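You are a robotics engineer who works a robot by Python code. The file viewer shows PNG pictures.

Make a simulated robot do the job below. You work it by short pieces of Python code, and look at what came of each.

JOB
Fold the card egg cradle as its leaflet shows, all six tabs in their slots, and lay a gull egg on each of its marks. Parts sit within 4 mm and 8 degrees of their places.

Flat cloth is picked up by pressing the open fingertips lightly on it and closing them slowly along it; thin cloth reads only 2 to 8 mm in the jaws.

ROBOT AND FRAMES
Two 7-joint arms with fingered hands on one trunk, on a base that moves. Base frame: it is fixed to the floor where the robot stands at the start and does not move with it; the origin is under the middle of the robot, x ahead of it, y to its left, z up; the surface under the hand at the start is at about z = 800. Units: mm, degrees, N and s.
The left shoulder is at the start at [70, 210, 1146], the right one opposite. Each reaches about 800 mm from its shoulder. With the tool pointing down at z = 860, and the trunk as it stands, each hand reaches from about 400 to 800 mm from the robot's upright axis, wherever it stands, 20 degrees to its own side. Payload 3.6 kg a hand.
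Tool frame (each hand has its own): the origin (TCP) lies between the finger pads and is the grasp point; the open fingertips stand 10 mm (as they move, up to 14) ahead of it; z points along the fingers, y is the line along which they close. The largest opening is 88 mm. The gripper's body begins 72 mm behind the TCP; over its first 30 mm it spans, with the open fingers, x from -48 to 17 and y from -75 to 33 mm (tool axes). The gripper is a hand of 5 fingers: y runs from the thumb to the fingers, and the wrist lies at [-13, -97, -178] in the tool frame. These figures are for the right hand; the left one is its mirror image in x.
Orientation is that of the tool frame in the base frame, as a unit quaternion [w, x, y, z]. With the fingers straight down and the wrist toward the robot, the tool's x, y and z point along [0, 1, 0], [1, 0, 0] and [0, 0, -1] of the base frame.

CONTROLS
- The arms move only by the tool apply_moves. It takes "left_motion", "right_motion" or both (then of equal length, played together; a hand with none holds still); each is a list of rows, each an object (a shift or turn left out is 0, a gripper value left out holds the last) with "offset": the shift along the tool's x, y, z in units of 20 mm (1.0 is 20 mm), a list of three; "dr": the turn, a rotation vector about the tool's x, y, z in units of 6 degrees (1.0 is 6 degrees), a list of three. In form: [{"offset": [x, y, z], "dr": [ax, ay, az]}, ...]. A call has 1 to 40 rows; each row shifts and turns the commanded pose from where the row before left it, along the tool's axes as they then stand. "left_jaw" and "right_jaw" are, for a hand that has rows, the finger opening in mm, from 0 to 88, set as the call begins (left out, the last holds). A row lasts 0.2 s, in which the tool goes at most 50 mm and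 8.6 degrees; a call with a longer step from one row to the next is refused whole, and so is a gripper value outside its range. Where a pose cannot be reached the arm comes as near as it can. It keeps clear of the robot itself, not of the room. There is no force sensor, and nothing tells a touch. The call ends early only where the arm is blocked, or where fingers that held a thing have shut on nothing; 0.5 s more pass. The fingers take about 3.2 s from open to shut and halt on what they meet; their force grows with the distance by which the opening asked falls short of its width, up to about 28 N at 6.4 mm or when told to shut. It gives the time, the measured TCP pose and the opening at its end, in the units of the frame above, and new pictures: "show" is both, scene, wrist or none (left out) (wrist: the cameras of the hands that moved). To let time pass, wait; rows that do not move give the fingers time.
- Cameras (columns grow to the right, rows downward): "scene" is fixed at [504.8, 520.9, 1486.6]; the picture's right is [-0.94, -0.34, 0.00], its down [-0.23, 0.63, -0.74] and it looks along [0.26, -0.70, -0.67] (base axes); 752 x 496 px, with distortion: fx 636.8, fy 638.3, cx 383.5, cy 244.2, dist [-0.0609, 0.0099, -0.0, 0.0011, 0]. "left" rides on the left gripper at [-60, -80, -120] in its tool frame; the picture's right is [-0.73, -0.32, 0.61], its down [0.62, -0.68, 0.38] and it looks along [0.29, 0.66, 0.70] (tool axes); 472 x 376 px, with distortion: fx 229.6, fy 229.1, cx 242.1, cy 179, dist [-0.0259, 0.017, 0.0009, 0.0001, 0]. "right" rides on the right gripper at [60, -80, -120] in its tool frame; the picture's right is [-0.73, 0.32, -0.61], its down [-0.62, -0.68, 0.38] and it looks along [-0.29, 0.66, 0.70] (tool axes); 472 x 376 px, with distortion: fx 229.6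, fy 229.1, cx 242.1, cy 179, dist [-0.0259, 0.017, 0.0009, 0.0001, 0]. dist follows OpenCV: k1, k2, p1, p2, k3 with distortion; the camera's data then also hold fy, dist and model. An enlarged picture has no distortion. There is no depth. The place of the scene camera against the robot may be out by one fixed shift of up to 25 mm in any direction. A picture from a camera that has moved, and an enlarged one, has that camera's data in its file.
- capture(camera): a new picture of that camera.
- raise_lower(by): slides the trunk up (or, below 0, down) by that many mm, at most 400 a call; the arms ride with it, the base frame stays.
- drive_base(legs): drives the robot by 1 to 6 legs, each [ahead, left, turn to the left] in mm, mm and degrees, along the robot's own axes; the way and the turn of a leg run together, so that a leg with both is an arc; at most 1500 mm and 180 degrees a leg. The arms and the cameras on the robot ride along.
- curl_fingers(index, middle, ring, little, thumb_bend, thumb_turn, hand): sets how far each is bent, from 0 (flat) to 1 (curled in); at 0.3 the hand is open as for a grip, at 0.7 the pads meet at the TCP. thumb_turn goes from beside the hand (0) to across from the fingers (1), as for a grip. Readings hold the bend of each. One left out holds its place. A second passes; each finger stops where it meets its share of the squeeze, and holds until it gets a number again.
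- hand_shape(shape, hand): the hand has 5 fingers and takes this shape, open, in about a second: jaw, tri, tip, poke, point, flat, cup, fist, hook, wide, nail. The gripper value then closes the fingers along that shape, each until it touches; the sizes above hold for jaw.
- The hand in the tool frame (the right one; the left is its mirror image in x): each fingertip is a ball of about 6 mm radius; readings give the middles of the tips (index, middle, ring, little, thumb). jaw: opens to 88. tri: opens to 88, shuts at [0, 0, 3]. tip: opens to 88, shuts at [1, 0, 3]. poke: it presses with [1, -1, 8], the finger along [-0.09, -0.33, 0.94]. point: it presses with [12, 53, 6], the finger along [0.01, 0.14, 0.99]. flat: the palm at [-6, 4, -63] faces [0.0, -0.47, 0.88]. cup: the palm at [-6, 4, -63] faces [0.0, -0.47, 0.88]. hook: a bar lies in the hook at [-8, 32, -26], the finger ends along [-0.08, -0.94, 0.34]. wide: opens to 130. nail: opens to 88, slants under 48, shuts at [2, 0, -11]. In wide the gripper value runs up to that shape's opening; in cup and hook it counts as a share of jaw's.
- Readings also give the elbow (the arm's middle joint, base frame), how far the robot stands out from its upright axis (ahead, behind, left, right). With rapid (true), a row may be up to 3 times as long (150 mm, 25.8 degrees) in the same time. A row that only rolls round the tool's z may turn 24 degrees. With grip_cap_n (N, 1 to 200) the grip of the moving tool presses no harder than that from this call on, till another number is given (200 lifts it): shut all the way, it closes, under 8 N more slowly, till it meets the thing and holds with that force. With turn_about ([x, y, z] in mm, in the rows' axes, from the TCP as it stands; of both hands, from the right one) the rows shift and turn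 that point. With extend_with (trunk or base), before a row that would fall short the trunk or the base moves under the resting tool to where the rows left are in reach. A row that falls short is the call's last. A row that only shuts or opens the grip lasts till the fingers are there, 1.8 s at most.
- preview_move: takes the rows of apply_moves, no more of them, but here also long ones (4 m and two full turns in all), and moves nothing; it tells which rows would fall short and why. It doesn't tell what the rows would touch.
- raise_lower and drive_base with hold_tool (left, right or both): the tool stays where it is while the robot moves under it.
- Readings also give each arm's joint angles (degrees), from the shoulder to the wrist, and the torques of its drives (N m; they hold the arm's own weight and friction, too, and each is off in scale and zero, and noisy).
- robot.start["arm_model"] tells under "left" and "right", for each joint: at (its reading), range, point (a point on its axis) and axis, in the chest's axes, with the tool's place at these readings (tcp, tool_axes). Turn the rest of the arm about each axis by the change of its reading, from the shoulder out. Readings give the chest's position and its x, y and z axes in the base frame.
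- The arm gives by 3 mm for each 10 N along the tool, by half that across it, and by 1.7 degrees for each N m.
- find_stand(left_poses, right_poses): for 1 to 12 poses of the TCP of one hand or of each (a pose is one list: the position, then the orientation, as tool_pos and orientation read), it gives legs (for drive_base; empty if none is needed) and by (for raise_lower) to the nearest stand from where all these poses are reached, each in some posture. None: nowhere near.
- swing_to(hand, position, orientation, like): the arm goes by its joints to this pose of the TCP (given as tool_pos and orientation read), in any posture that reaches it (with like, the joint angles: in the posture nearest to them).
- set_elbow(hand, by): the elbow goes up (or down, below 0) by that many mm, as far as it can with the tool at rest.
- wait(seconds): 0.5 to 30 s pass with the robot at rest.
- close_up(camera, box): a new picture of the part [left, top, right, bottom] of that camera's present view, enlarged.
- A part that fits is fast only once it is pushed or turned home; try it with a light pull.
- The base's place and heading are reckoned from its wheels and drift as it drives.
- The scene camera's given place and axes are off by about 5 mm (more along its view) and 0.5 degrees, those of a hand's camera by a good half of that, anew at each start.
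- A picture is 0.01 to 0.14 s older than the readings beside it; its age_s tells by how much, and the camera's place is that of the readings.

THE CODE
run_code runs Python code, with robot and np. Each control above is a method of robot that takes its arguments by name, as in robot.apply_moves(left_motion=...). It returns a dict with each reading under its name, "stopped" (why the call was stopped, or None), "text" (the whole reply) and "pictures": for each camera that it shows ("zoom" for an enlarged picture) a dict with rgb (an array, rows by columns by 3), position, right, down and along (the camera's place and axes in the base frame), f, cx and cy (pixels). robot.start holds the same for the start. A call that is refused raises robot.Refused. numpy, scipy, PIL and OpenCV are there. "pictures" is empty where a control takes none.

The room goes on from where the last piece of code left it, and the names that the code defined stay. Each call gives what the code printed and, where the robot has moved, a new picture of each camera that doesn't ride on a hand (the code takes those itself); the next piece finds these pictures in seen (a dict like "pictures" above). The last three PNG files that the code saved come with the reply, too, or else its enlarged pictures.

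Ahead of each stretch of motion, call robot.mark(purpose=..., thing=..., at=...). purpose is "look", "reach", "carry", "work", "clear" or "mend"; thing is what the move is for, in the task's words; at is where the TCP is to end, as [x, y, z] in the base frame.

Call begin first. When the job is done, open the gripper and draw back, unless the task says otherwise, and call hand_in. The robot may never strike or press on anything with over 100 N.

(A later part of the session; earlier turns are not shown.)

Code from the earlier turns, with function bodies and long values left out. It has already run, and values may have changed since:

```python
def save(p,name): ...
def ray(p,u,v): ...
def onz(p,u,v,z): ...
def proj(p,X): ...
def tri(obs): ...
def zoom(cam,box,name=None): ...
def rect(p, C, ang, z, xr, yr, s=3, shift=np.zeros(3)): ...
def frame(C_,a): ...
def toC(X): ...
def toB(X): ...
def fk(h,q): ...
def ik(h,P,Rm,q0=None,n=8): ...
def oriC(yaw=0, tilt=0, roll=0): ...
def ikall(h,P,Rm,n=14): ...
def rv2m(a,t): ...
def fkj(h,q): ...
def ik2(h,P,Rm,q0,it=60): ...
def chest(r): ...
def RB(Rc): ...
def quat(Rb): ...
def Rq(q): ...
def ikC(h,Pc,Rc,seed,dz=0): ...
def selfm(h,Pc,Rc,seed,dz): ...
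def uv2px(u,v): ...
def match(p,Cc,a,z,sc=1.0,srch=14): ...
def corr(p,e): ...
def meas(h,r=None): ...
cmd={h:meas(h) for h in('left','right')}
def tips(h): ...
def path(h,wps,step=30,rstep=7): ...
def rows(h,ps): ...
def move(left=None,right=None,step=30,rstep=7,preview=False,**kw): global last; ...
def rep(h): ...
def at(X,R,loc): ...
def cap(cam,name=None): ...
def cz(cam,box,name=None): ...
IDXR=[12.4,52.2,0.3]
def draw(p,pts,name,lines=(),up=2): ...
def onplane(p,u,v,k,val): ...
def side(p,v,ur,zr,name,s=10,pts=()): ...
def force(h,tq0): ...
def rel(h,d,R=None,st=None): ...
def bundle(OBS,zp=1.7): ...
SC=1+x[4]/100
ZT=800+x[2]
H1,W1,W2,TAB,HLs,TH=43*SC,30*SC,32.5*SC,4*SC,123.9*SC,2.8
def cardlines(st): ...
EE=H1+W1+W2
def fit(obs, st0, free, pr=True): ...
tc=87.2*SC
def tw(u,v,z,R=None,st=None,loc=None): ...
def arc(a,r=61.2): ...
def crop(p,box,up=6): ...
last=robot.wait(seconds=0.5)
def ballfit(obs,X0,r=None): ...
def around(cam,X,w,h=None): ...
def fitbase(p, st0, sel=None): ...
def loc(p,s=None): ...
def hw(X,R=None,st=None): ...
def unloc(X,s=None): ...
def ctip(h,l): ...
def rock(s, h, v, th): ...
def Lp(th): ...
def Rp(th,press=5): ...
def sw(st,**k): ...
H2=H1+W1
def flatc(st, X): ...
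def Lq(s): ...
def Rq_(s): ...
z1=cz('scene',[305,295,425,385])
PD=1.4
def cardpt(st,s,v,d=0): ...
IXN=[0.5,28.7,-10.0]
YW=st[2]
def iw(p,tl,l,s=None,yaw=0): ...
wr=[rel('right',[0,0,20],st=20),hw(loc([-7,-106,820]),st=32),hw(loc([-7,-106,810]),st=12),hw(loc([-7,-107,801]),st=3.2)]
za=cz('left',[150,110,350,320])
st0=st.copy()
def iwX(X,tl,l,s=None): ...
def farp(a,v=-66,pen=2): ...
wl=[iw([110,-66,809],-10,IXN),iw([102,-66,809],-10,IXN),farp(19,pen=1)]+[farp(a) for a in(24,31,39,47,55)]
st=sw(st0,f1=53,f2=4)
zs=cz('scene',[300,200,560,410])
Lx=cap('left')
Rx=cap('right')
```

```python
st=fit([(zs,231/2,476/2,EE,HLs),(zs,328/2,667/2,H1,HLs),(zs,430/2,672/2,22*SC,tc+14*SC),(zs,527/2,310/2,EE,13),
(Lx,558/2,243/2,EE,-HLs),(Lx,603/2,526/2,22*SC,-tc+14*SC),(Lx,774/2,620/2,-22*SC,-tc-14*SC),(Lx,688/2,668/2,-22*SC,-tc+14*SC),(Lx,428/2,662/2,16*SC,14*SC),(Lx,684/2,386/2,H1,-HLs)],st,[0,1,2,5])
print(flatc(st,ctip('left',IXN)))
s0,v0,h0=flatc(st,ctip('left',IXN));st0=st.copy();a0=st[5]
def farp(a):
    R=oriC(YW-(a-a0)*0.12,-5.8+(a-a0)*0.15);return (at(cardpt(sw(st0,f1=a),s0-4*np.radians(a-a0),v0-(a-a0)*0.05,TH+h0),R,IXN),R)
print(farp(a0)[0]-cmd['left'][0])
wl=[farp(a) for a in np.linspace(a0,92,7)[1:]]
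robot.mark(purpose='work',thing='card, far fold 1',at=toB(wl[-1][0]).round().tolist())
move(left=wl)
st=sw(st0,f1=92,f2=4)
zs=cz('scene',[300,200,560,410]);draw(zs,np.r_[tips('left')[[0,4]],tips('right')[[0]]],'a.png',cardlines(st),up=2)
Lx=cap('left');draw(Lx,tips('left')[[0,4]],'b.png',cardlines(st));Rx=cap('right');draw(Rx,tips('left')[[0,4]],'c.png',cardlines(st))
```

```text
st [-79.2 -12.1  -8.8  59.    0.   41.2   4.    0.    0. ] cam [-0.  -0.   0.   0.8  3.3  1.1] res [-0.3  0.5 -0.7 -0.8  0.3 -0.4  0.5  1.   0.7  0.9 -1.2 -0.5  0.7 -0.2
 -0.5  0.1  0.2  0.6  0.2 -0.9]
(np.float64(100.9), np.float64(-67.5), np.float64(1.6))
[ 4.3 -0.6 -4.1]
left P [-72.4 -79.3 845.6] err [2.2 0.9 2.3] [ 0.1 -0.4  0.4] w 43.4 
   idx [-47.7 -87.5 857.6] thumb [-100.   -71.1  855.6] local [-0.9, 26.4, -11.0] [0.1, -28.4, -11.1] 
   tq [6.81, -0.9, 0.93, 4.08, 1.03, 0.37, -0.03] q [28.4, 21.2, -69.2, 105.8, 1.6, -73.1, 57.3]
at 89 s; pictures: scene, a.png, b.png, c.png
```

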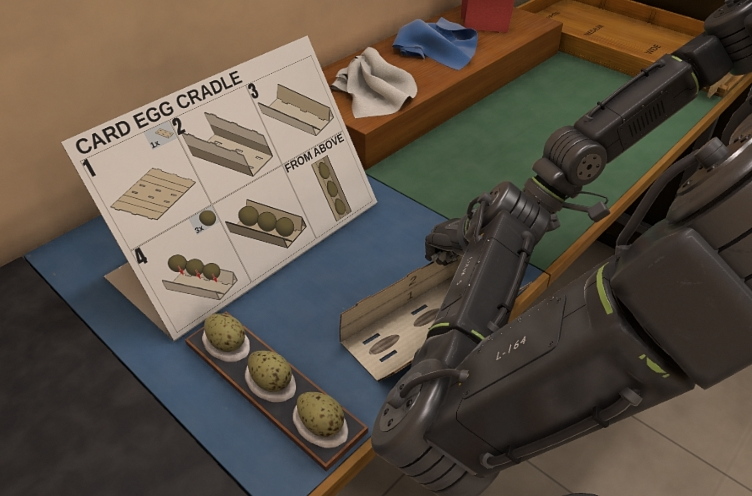

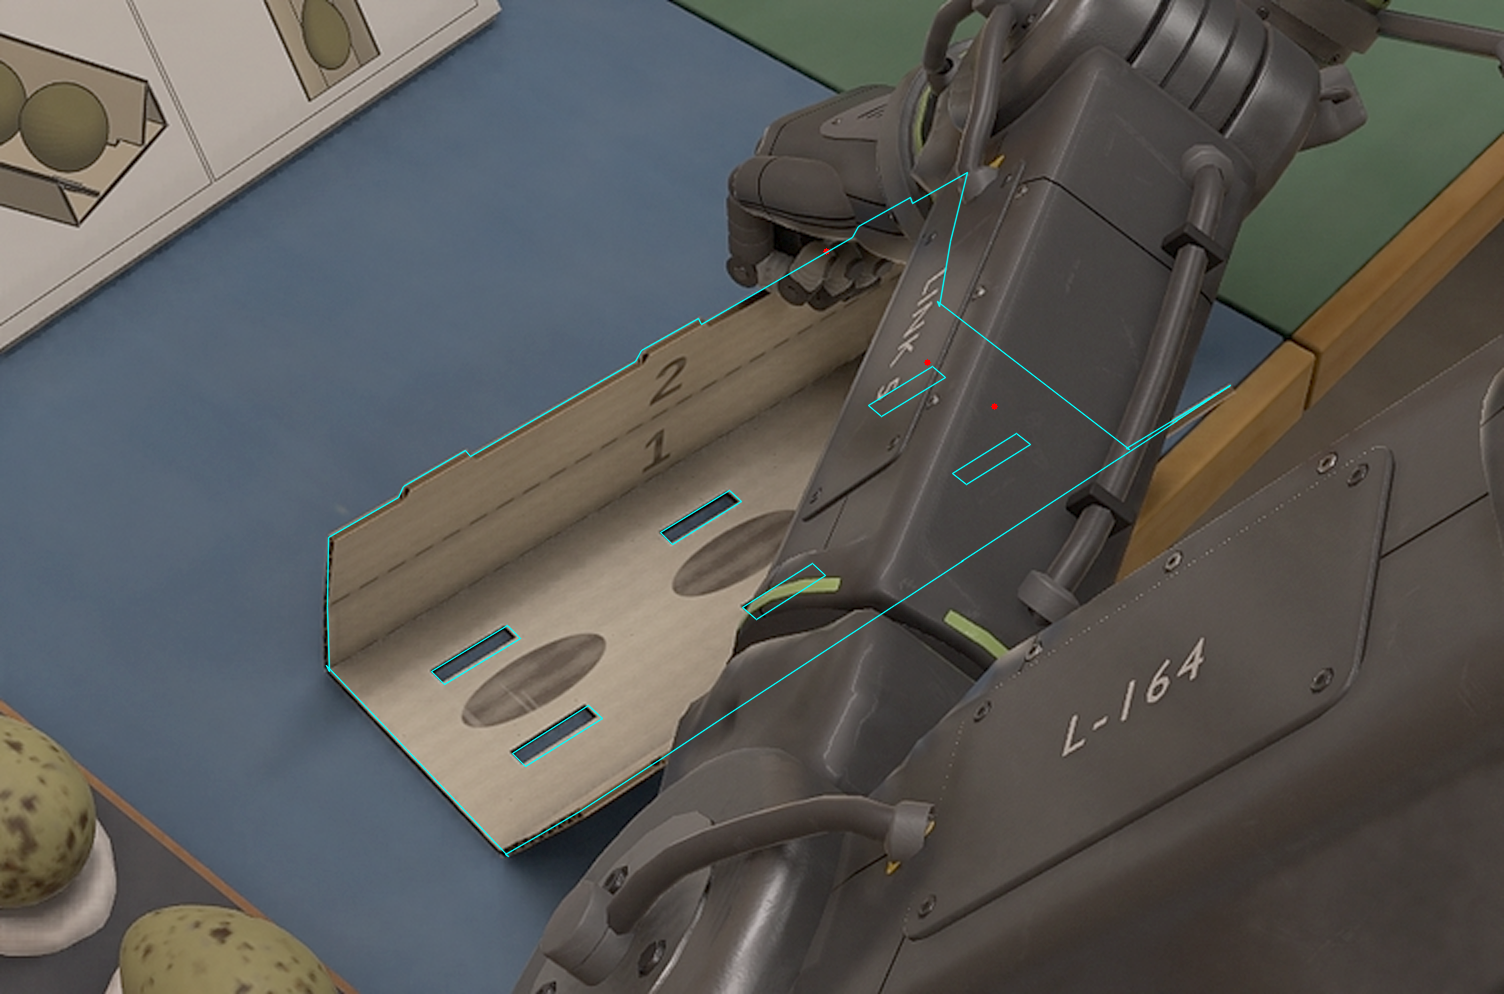

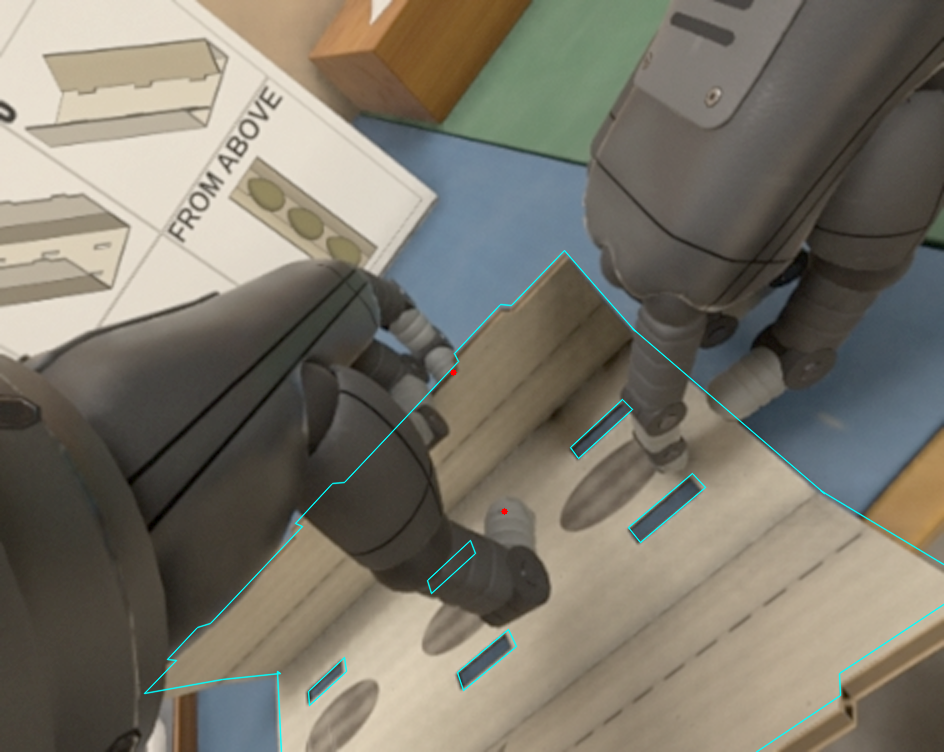

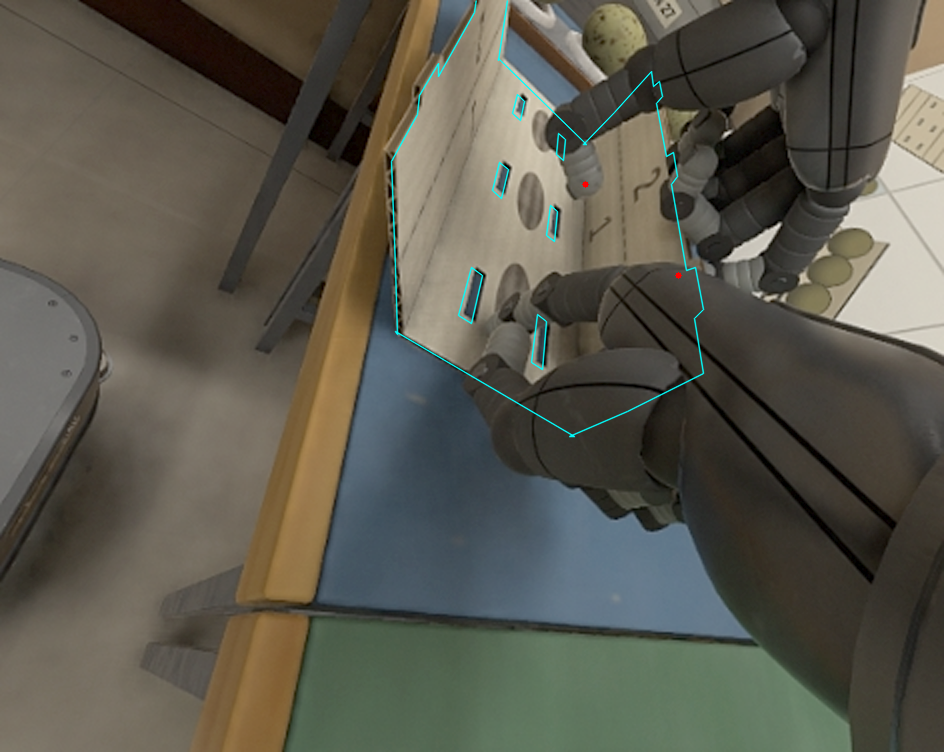

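```python
def farq(a,s=None,h=None,tl=1.5):
    R=oriC(YW-6,tl);return (at(cardpt(sw(st0,f1=a),s or s0-4*np.radians(a-a0),v0-2.5,TH+(h0 if h is None else h)),R,IXN),R)
wl=[farq(a) for a in(99,106,113,120,125,127)]
robot.mark(purpose='work',thing='card, far fold 1',at=toB(wl[-1][0]).round().tolist())
move(left=wl)
st=sw(st0,f1=127,f2=4)
Lx=cap('left');draw(Lx,tips('left')[[0,4]],'b.png',cardlines(st))
z1=cz('scene',[310,270,440,385]);draw(z1,[],'c.png',cardlines(st),up=1.5)
wl=[farq(a,s,h) for a,s,h in[(117,96,2),(104,97,3),(91,98,4),(78,99,5),(66,101,6),(59,106,7),(59,118,9),(66,140,6)]]
robot.mark(purpose='clear',thing='card, far wall',at=toB(wl[-1][0]).round().tolist())
move(left=wl)
st=sw(st0,f1=64,f2=0)
Lx=cap('left');draw(Lx,tips('left')[[0,4]],'a.png',cardlines(st))
```

```text
left P [-101.4  -76.   833.9] err [ 2.  -0.2  2.3] [ 0.1 -0.6  0.1] w 46.1 
   idx [-74.3 -84.1 846.1] thumb [-128.9  -67.6  844. ] local [0.0, 28.7, -11.2] [0.1, -28.4, -11.1] 
   tq [6.89, -0.58, 1.24, 3.82, 0.32, 0.3, 0.02] q [24.6, 22.7, -70.7, 108.7, -2.3, -73.4, 59.2]
left P [-32.  -89.5 875.9] err [ 0.8 -2.8 -0.9] [-0.  -0.5  0.1] w 45.5 
   idx [ -5.5 -96.7 887.8] thumb [-59.5 -81.2 886. ] local [0.7, 27.8, -11.0] [0.1, -28.4, -11.1] 
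   tq [13.22, -0.66, 3.47, 4.22, -0.45, 0.22, -0.02] q [34.2, 18.1, -66.2, 101.9, 8.0, -74.5, 53.0]
at 93 s; pictures: scene, b.png, c.png, a.png
```

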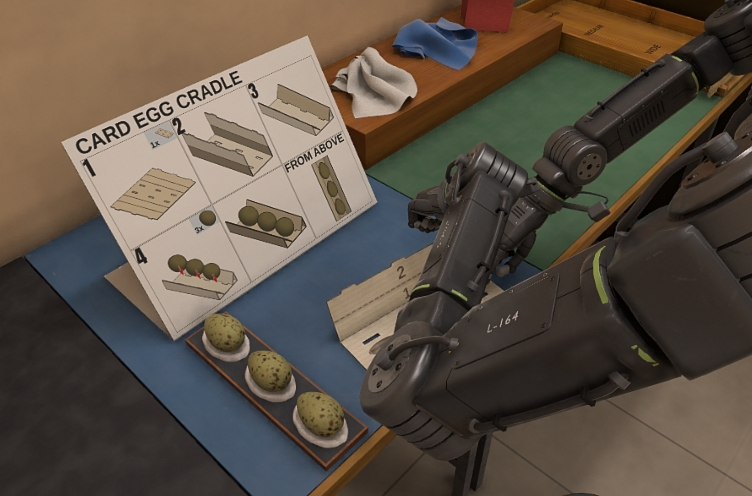

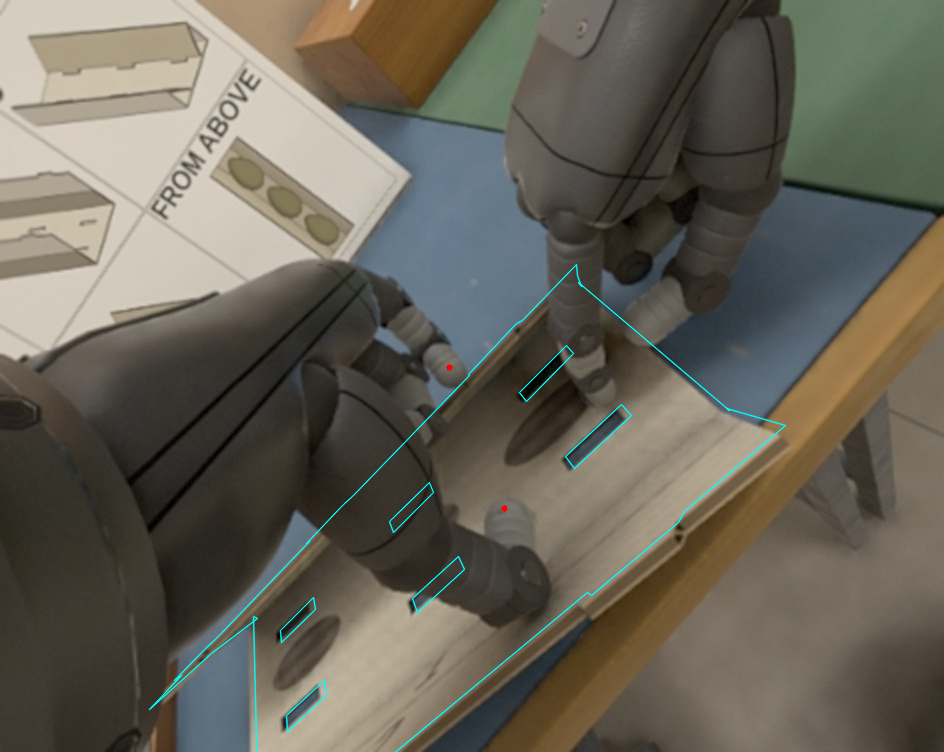

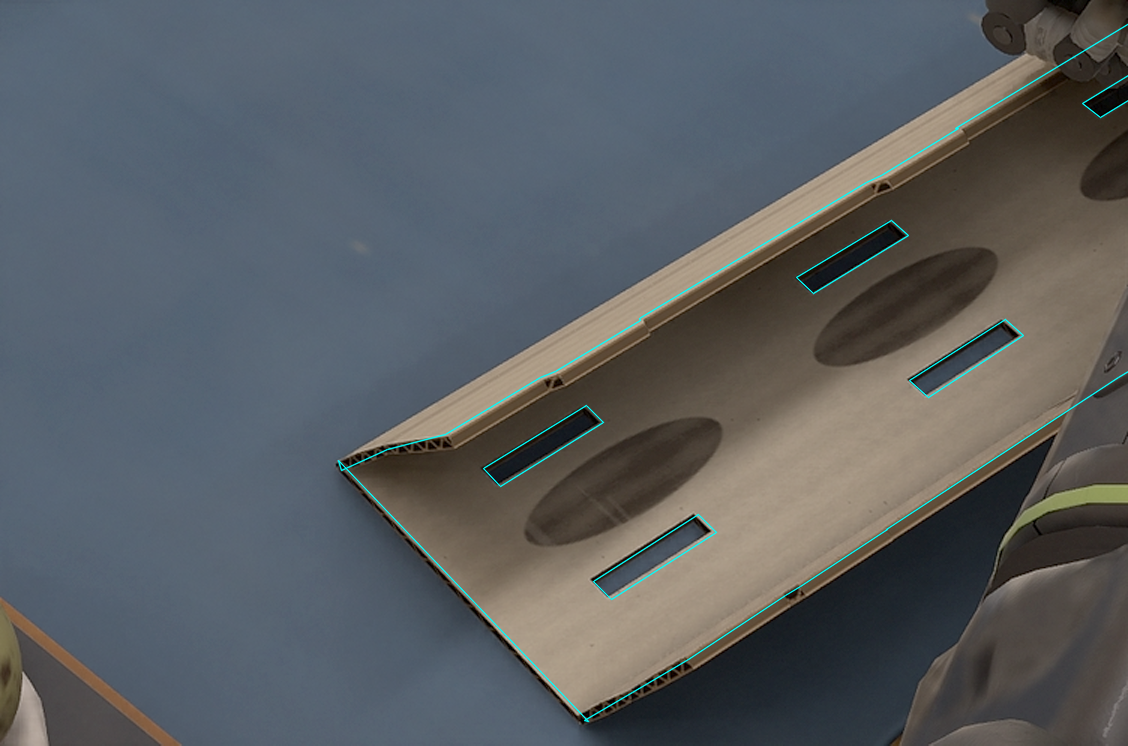

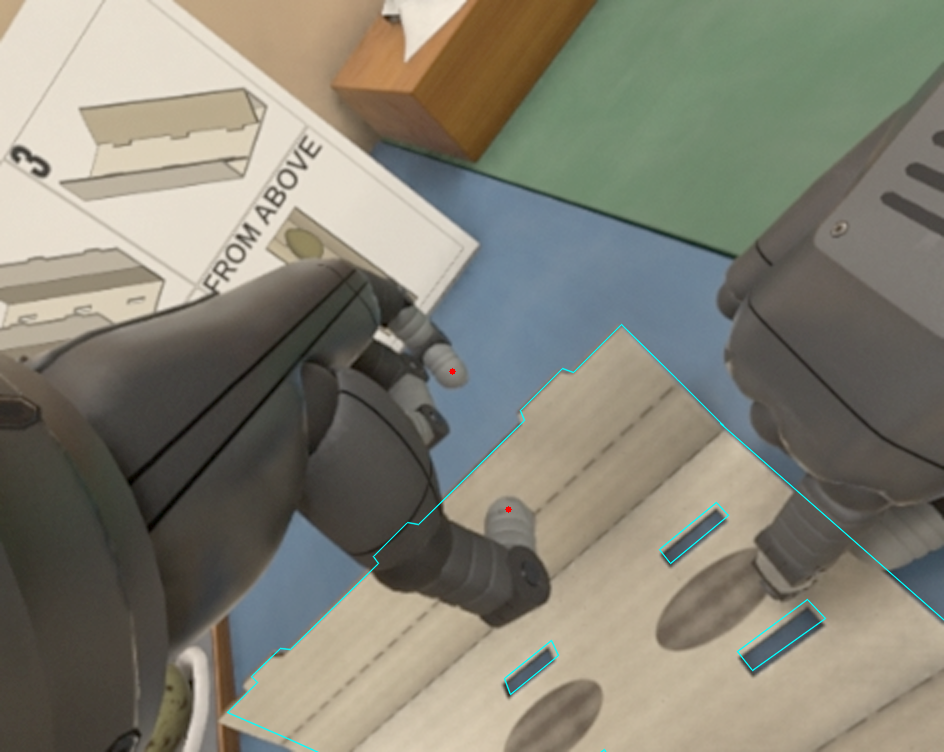

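```python
YW=st[2]
def tcp(p,tl,s=None,yaw=0): return (loc(p),oriC(YW+yaw,tl))+((s,) if s else ())
wl=[tcp([68,-52,852],13,14),tcp([63,-48,828],24,12)]
robot.mark(purpose='reach',thing='card, far fold 2',at=toB(wl[-1][0]).round().tolist())
last=robot.hand_shape(shape='jaw',hand='left')
move(left=wl,left_jaw=62);print(last['left_fingertips'])
def look(sbox=[300,200,560,410]):
    global zs,Lx,Rx
    zs=cz('scene',sbox);draw(zs,[],'a.png',cardlines(st),up=2)
    Lx=cap('left');draw(Lx,tips('left'),'b.png',cardlines(st));Rx=cap('right');draw(Rx,tips('left'),'c.png',cardlines(st))
look()
```

```text
left P [-24.2 -67.9 827.9] err [ 0.2  1.3 -0.1] [0.  0.1 0.1] w 60.6 
   idx [  9.9 -79.  839.8] thumb [-56.7 -62.9 810.4] local [-5.8, 37.1, 3.5] [0.0, -37.2, 2.6] 
   tq [8.63, -0.21, 2.19, 3.74, -0.45, 0.18, 0.01] q [22.2, 20.1, -69.8, 95.9, -31.0, -59.7, 77.2]
[[-5.8, 37.1, 3.5], [9.0, 36.8, 3.2], [23.0, 36.7, 0.0], [34.6, 35.5, -10.9], [0.0, -37.2, 2.6]]
code23:7: RuntimeWarning: invalid value encountered in cast
  q=((proj(p,toB(L))+.5)*up-.5).round().astype(np.int32);cv2.polylines(im,[q],False,(0,255,255),1,cv2.LINE_AA)
at 96 s; pictures: scene, a.png, b.png, c.png
```

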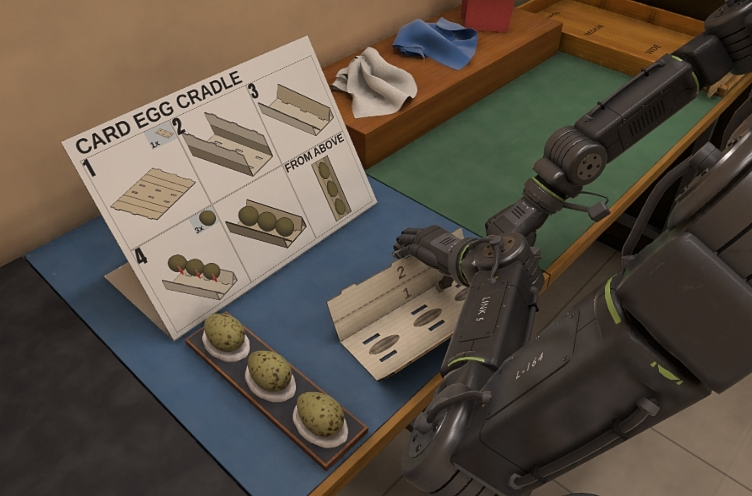

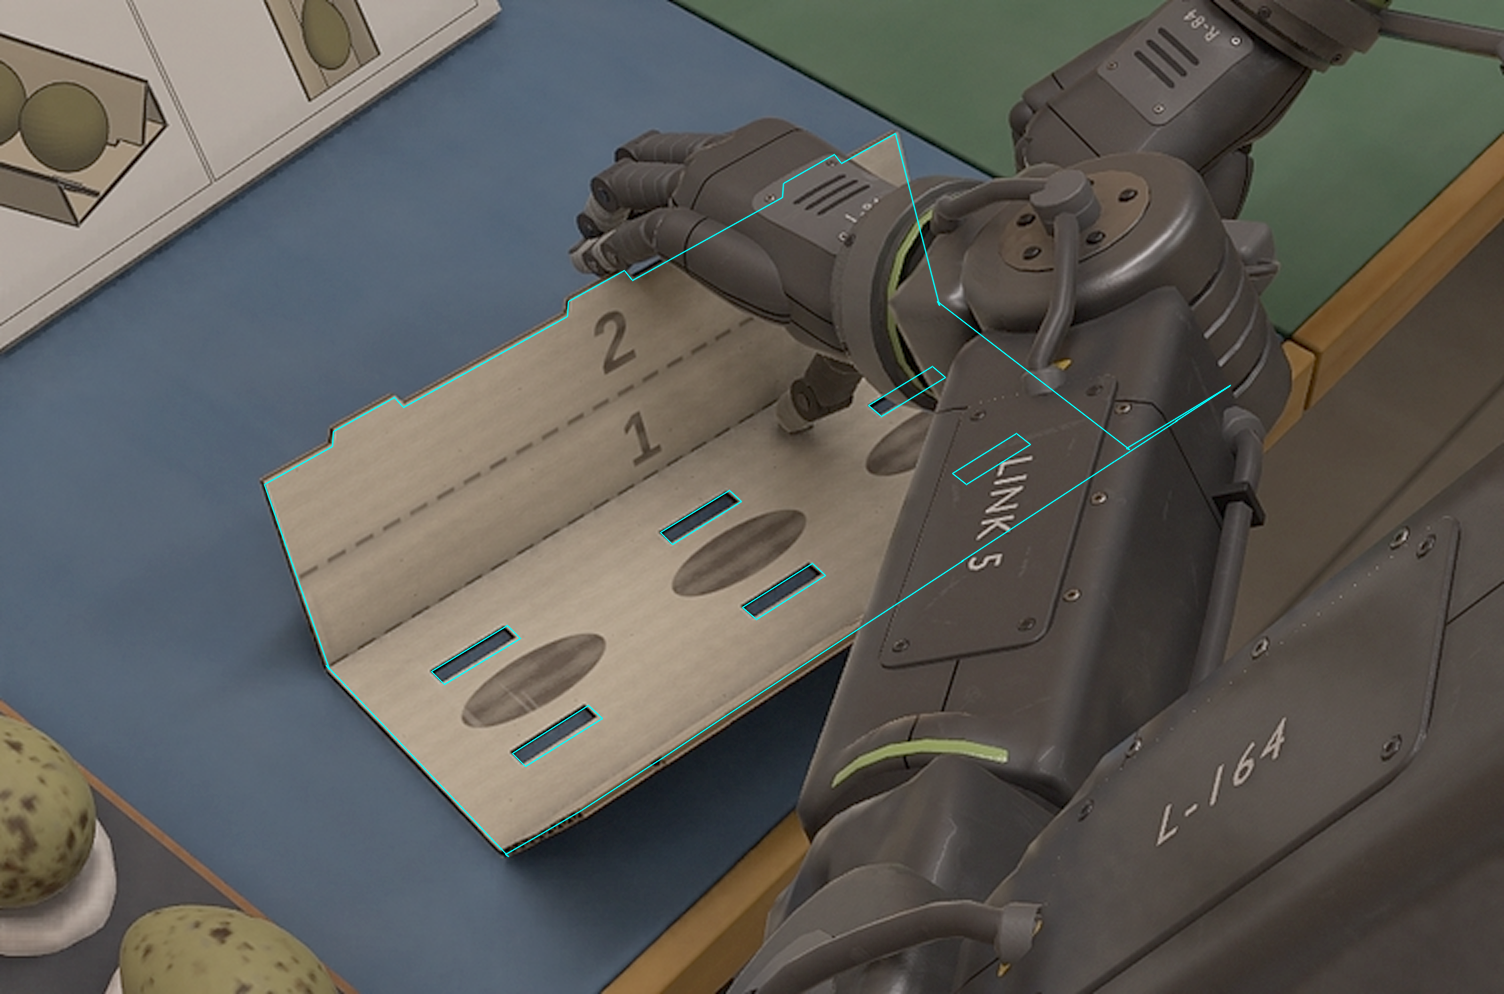

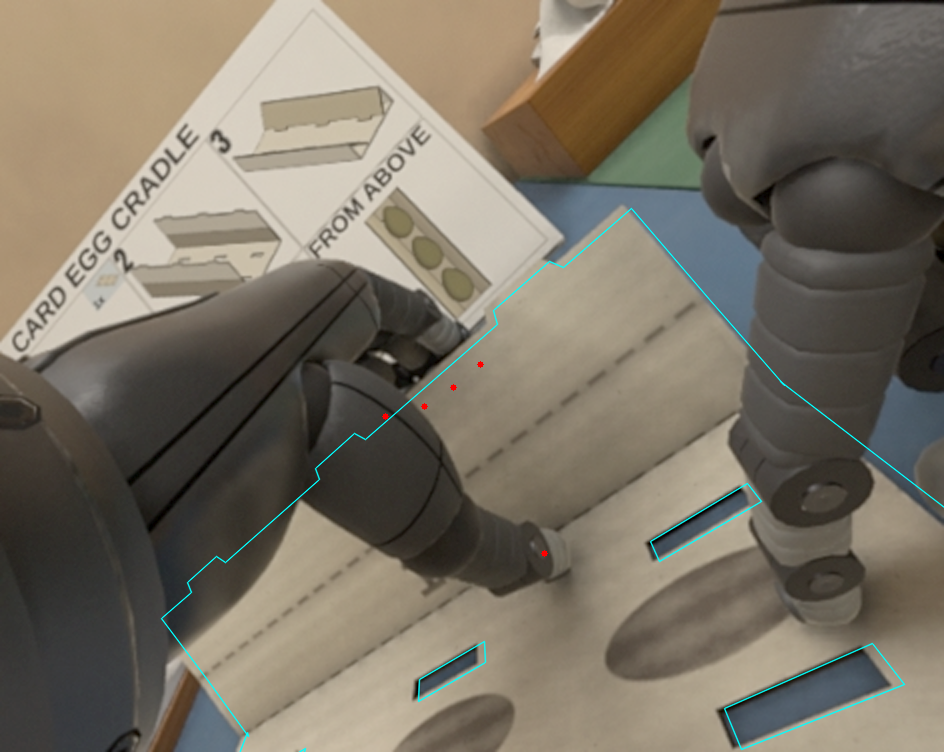

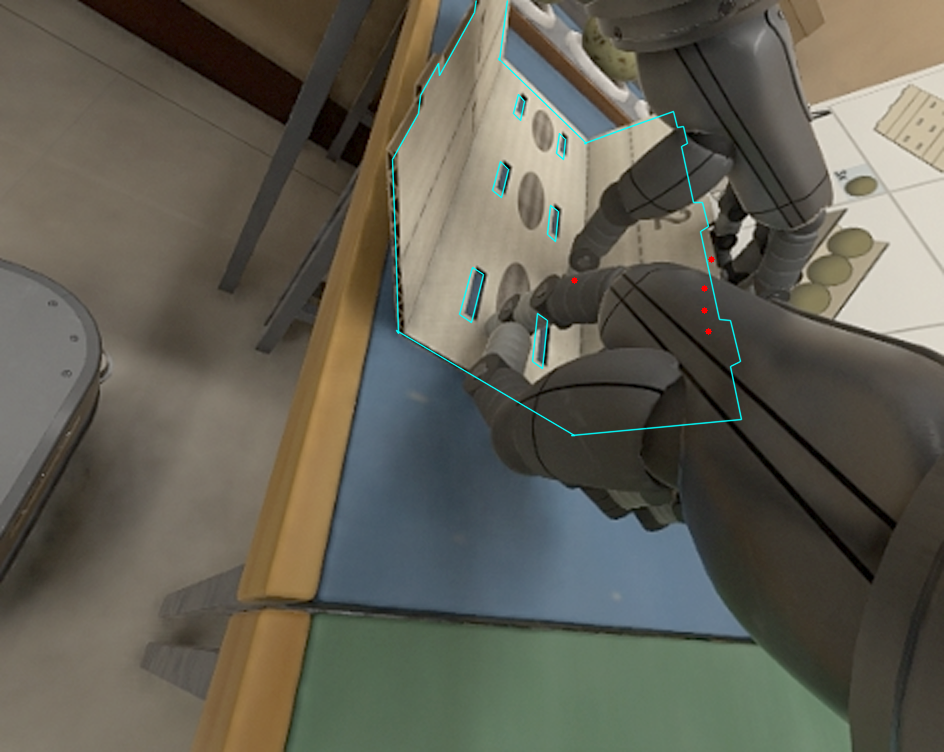

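```python
robot.mark(purpose='work',thing='card, far fold 2',at=toB(cmd['left'][0]).round().tolist())
move(left=[rel('left',[0,0,0.4*k]) for k in(1,2,3,3.01)]+[rel('left',[0,0,1.204])],left_jaw=0,grip_cap_n=24);print(last['left_fingertips'],last['time'])
st=sw(st,f1=43,f2=55);look()
```

```text
left P [-26.3 -72.  829.3] err [-1.9 -2.8  0.1] [-0.   0.2  0.1] w 2.0 
   idx [-28.6 -75.6 827. ] thumb [-38.  -70.1 822.4] local [-3.9, -2.6, 1.4] [0.1, -13.7, 1.5] 
   tq [12.02, 0.95, 3.88, 2.91, -1.42, -0.32, -0.04] q [22.2, 20.1, -69.8, 96.4, -30.4, -60.0, 76.7]
[[-3.9, -2.6, 1.4], [10.1, -2.0, 2.6], [24.4, 0.0, -0.2], [36.5, 31.2, -9.8], [0.1, -13.7, 1.5]] 99.6
at 100 s; pictures: scene, a.png, b.png, c.png
```

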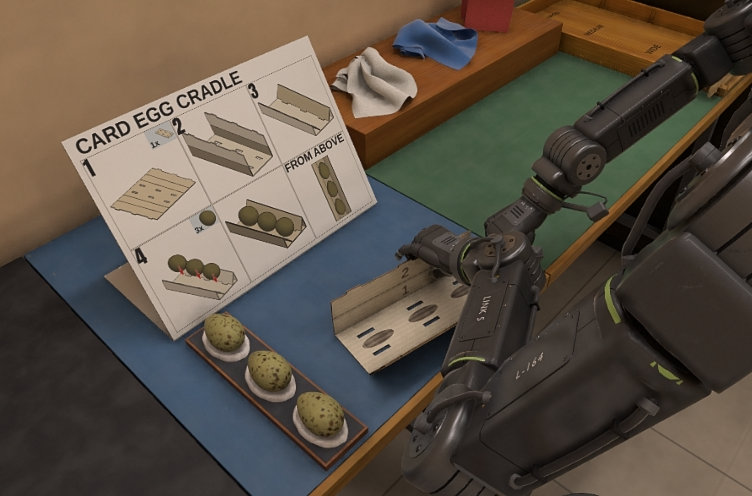

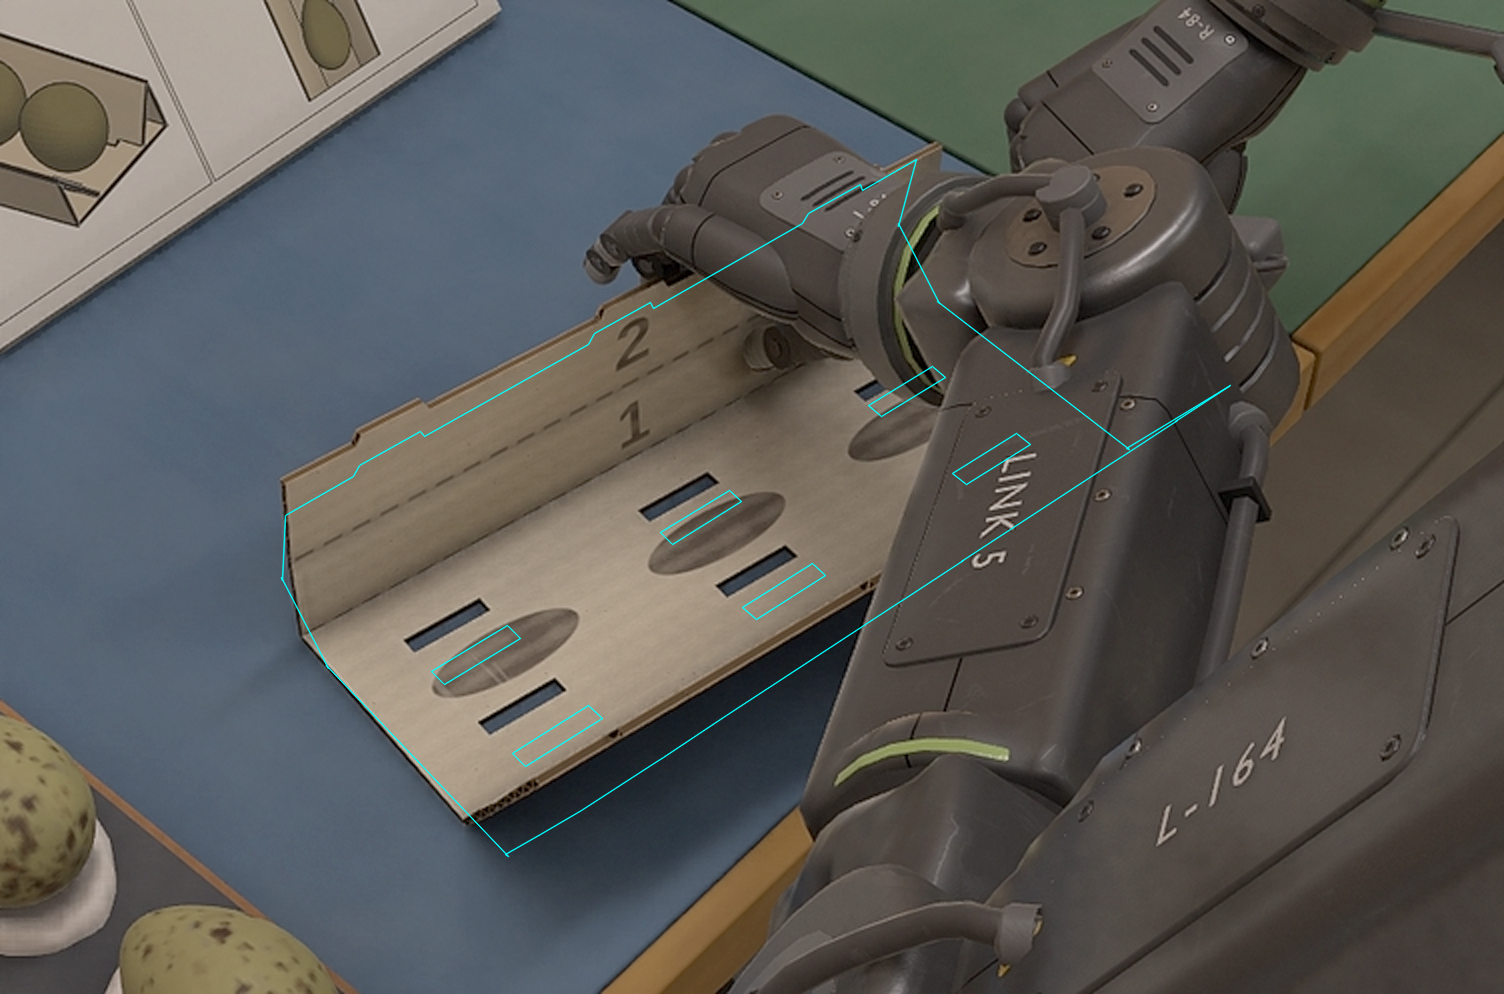

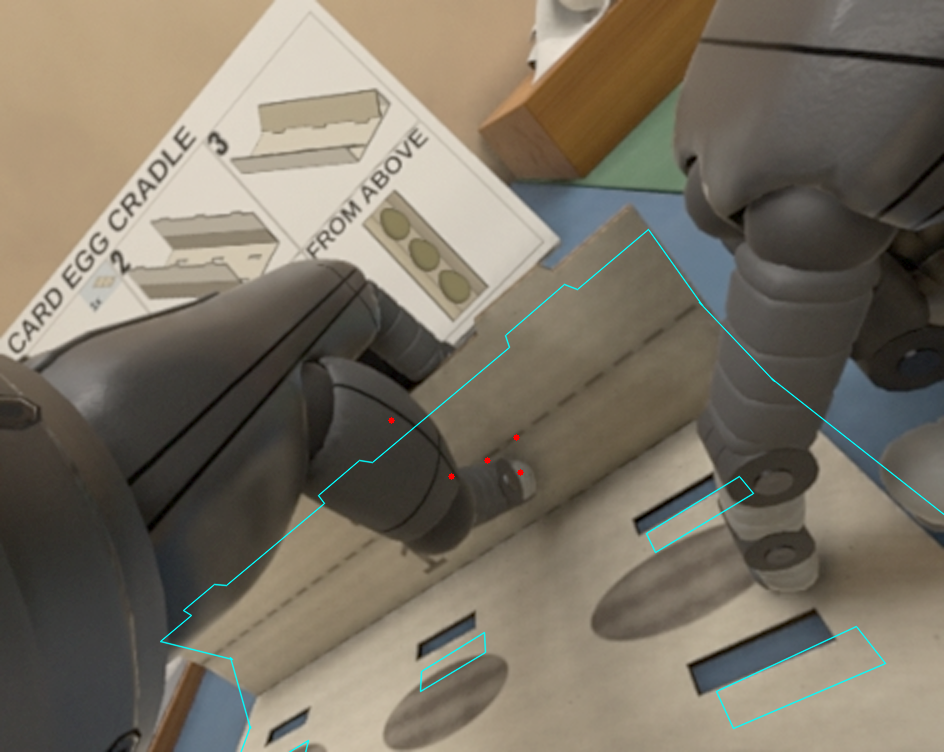

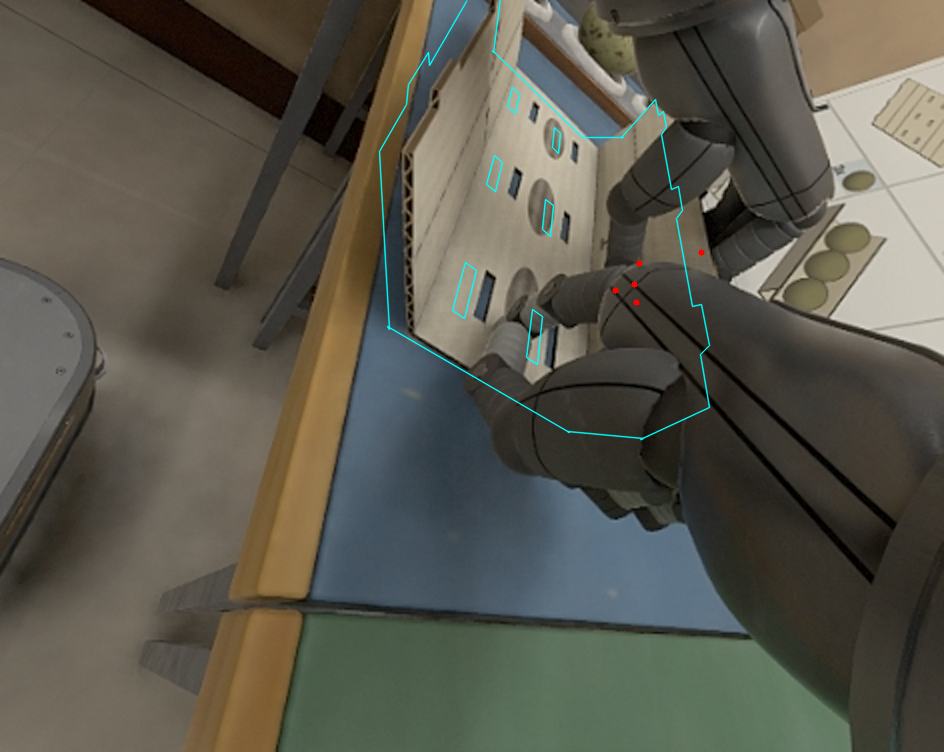

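```python
st=fit([(zs,286/2,480/2,EE,HLs),(zs,304/2,634/2,H1,HLs),(zs,403/2,641/2,22*SC,tc+14*SC),(zs,601/2,320/2,EE,13),(zs,940/2,149/2,EE,-HLs),(zs,467/2,817/2,-H1,HLs),(zs,728/2,600/2,-22*SC,14*SC),(zs,535/2,780/2,-EE,HLs),(zs,293/2,560/2,H2,HLs),
(Lx,633/2,207/2,EE,-HLs),(Lx,634/2,520/2,22*SC,-tc+14*SC),(Lx,698/2,696/2,-22*SC,-tc+14*SC),(Lx,420/2,660/2,16*SC,14*SC)],sw(st,f1=80,f2=0),[0,1,2,3,5,6])
print([flatc(st,t) for t in tips('left')]);rep('right');print(unloc(ctip('right',IDXR)),unloc(tips('right')[0]), force('right',np.array([10.9,1.6,5.6,1.9,0.15,0.56,-0.08])))
z1=cz('scene',[385,215,475,295]);draw(z1,[],'a.png',up=1.5)
zd=cz('right',[290,40,430,160]);draw(zd,[],'b.png');za=cz('left',[150,120,290,290]);draw(za,[],'c.png')
```

```text
st [-69.5 -13.7 -11.4  58.5   0.   83.5   3.9   0.    0. ] cam [-0.  -0.  -0.   1.3  2.4 -0.2] res [-0.6  0.4 -0.7 -1.3  0.6 -0.5 -0.8  0.4  0.5 -0.8  0.4  1.7  0.5 -0.2
  0.  -0.  -0.1  0.3  1.   0.6 -0.3 -0.5  0.3  0.2 -0.8 -0.3]
[(np.float64(71.1), np.float64(-52.6), np.float64(4.1)), (np.float64(70.4), np.float64(-38.5), np.float64(4.5)), (np.float64(73.6), np.float64(-24.2), np.float64(4.2)), (np.float64(95.6), np.float64(-10.9), np.float64(27.2)), (np.float64(65.4), np.float64(-49.1), np.float64(2.8))]
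right P [-105.8 -166.1  805.3] err [0.6 3.4 6. ] [ 1.5 -0.3 -0. ] w 80.5 
   idx [ -94.5 -112.4  808. ] thumb [-109.9 -137.   828.5] local [8.5, 54.3, -1.2] [14.3, 26.4, -22.5] 
   tq [5.88, 3.37, 0.88, 0.22, -0.07, -1.39, -0.26] q [54.5, 47.8, -101.1, 102.7, 58.9, -22.9, -5.8]
[  -9.  -106.6  799. ] [  -4.9 -101.7  808. ] [ -3.3  -3.7 -10.2]
at 100 s; pictures: a.png, b.png, c.png
```

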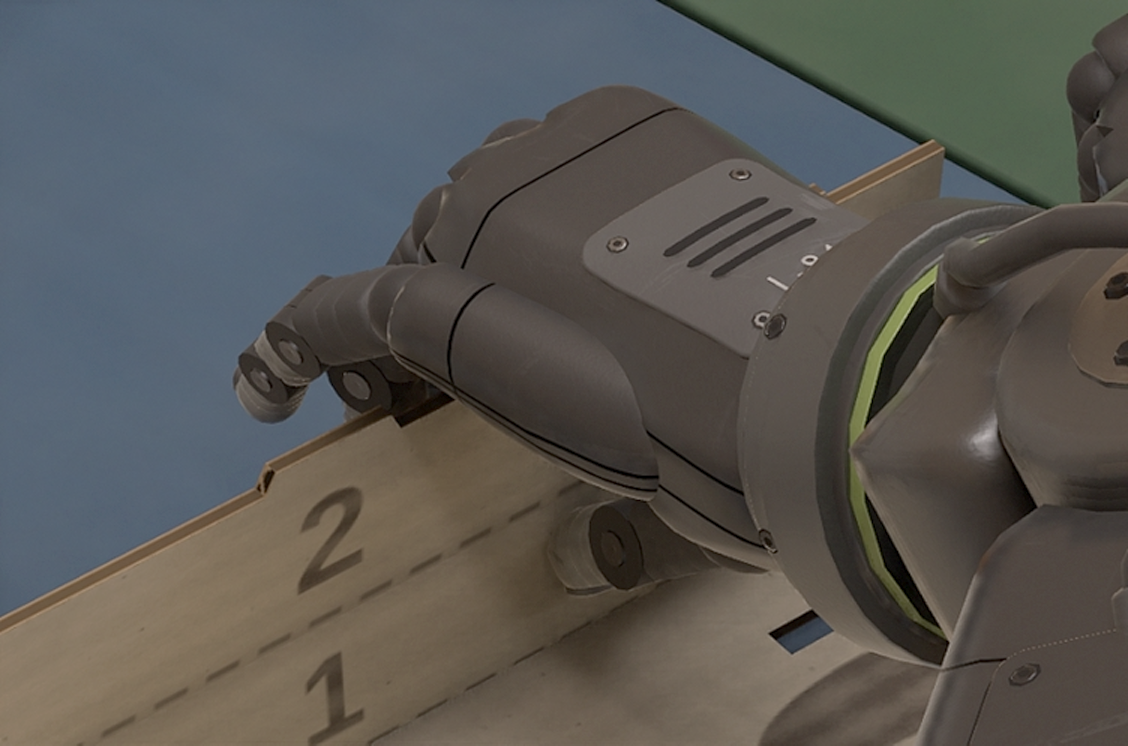

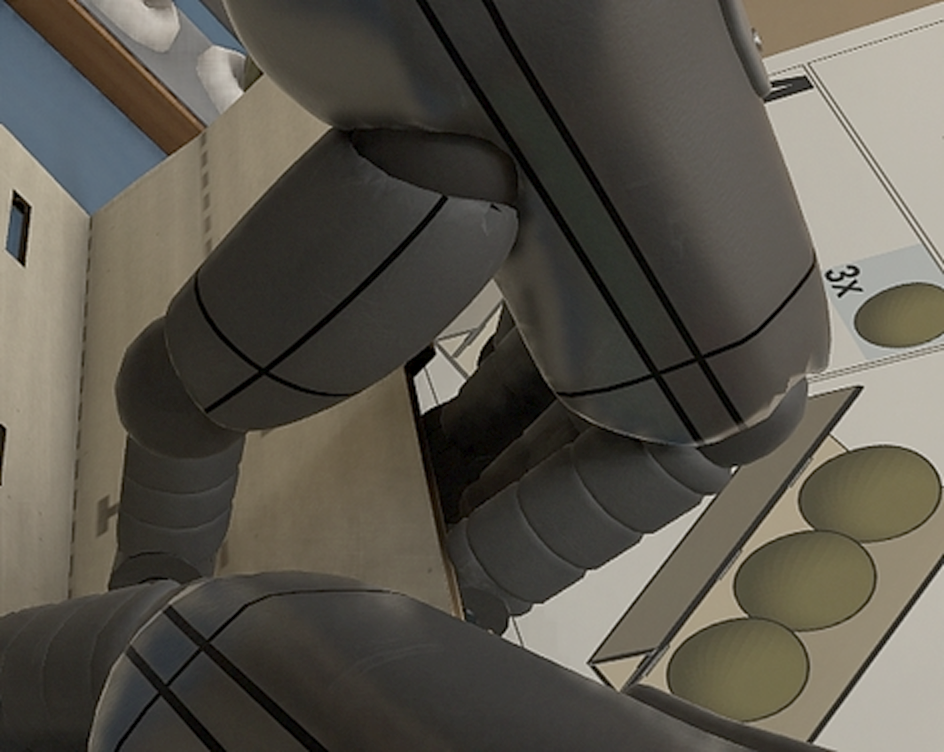

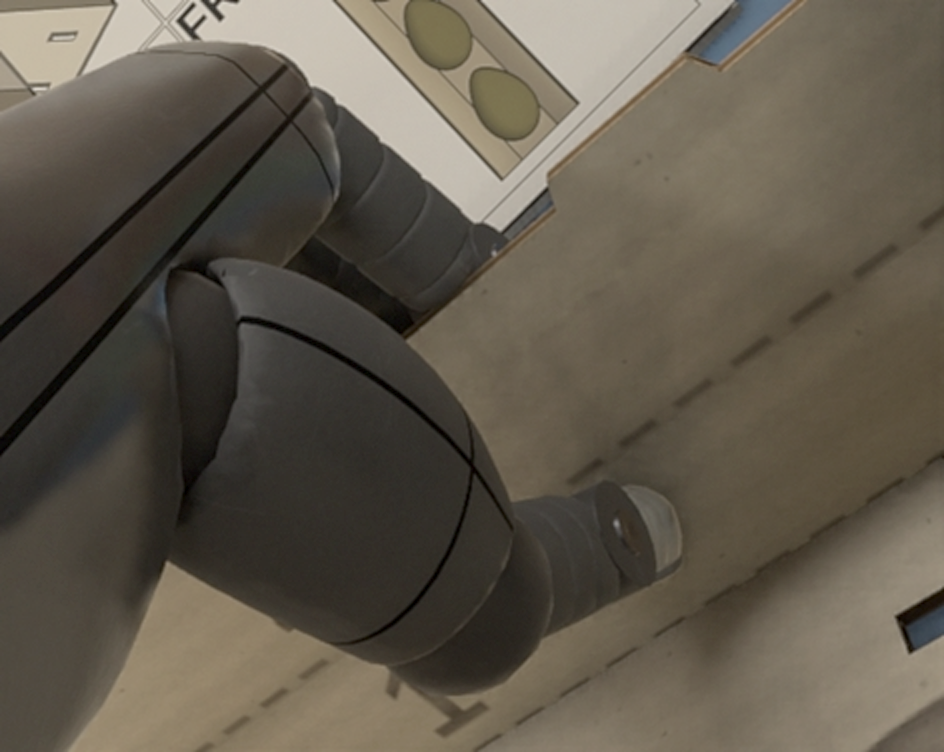

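```python
def dl(d): return loc(d)-loc([0,0,0])
robot.mark(purpose='mend',thing='card, far flap',at=toB(cmd['left'][0]+dl([2,0,12])).round().tolist())
move(left=[rel('left',[0,0,0])],left_jaw=14)
move(left=[rel('left',dl([2,0,12]),st=7)])
move(left=[rel('left',[0,0,0])],left_jaw=0);print(last['left_fingertips'])
st=sw(st,f1=80,f2=8);look()
```

```text
left P [-22.1 -71.2 827.9] err [ 2.2 -2.  -1.3] [0.1 0.2 0.3] w 14.7 
   idx [-15.9 -77.1 828.6] thumb [-39.1 -68.6 818.5] local [-4.9, 6.7, 2.2] [0.1, -19.5, 1.7] 
   tq [10.73, -0.14, 2.95, 4.31, -1.14, 0.08, -0.02] q [22.1, 20.1, -69.7, 96.2, -31.0, -59.9, 77.1]
left P [-22.  -71.1 840.9] err [ 0.4 -1.5 -0.3] [-0.1  0.1  0.2] w 10.9 
   idx [-14.  -77.9 841.8] thumb [-38.9 -68.5 831.5] local [-5.5, 8.5, 2.8] [0.1, -19.5, 1.7] 
   tq [11.25, -1.04, 2.86, 4.5, -0.95, 0.15, 0.0] q [22.7, 20.3, -69.1, 98.2, -29.4, -61.3, 75.2]
left P [-23.4 -72.  841.1] err [-1.1 -2.4 -0.1] [0.1 0.3 0.2] w 3.0 
   idx [-24.2 -76.7 839.7] thumb [-36.1 -70.7 832.8] local [-4.8, -0.6, 1.3] [-0.7, -15.0, 2.5] 
   tq [12.6, -0.53, 3.6, 4.49, -1.35, 0.23, 0.02] q [22.7, 20.4, -69.2, 98.3, -29.0, -61.4, 75.0]
[[-4.8, -0.6, 1.3], [9.7, -1.3, 2.4], [23.6, 0.1, 0.4], [36.1, 10.7, -11.2], [-0.7, -15.0, 2.5]]
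at 103 s; pictures: scene, a.png, b.png, c.png
```

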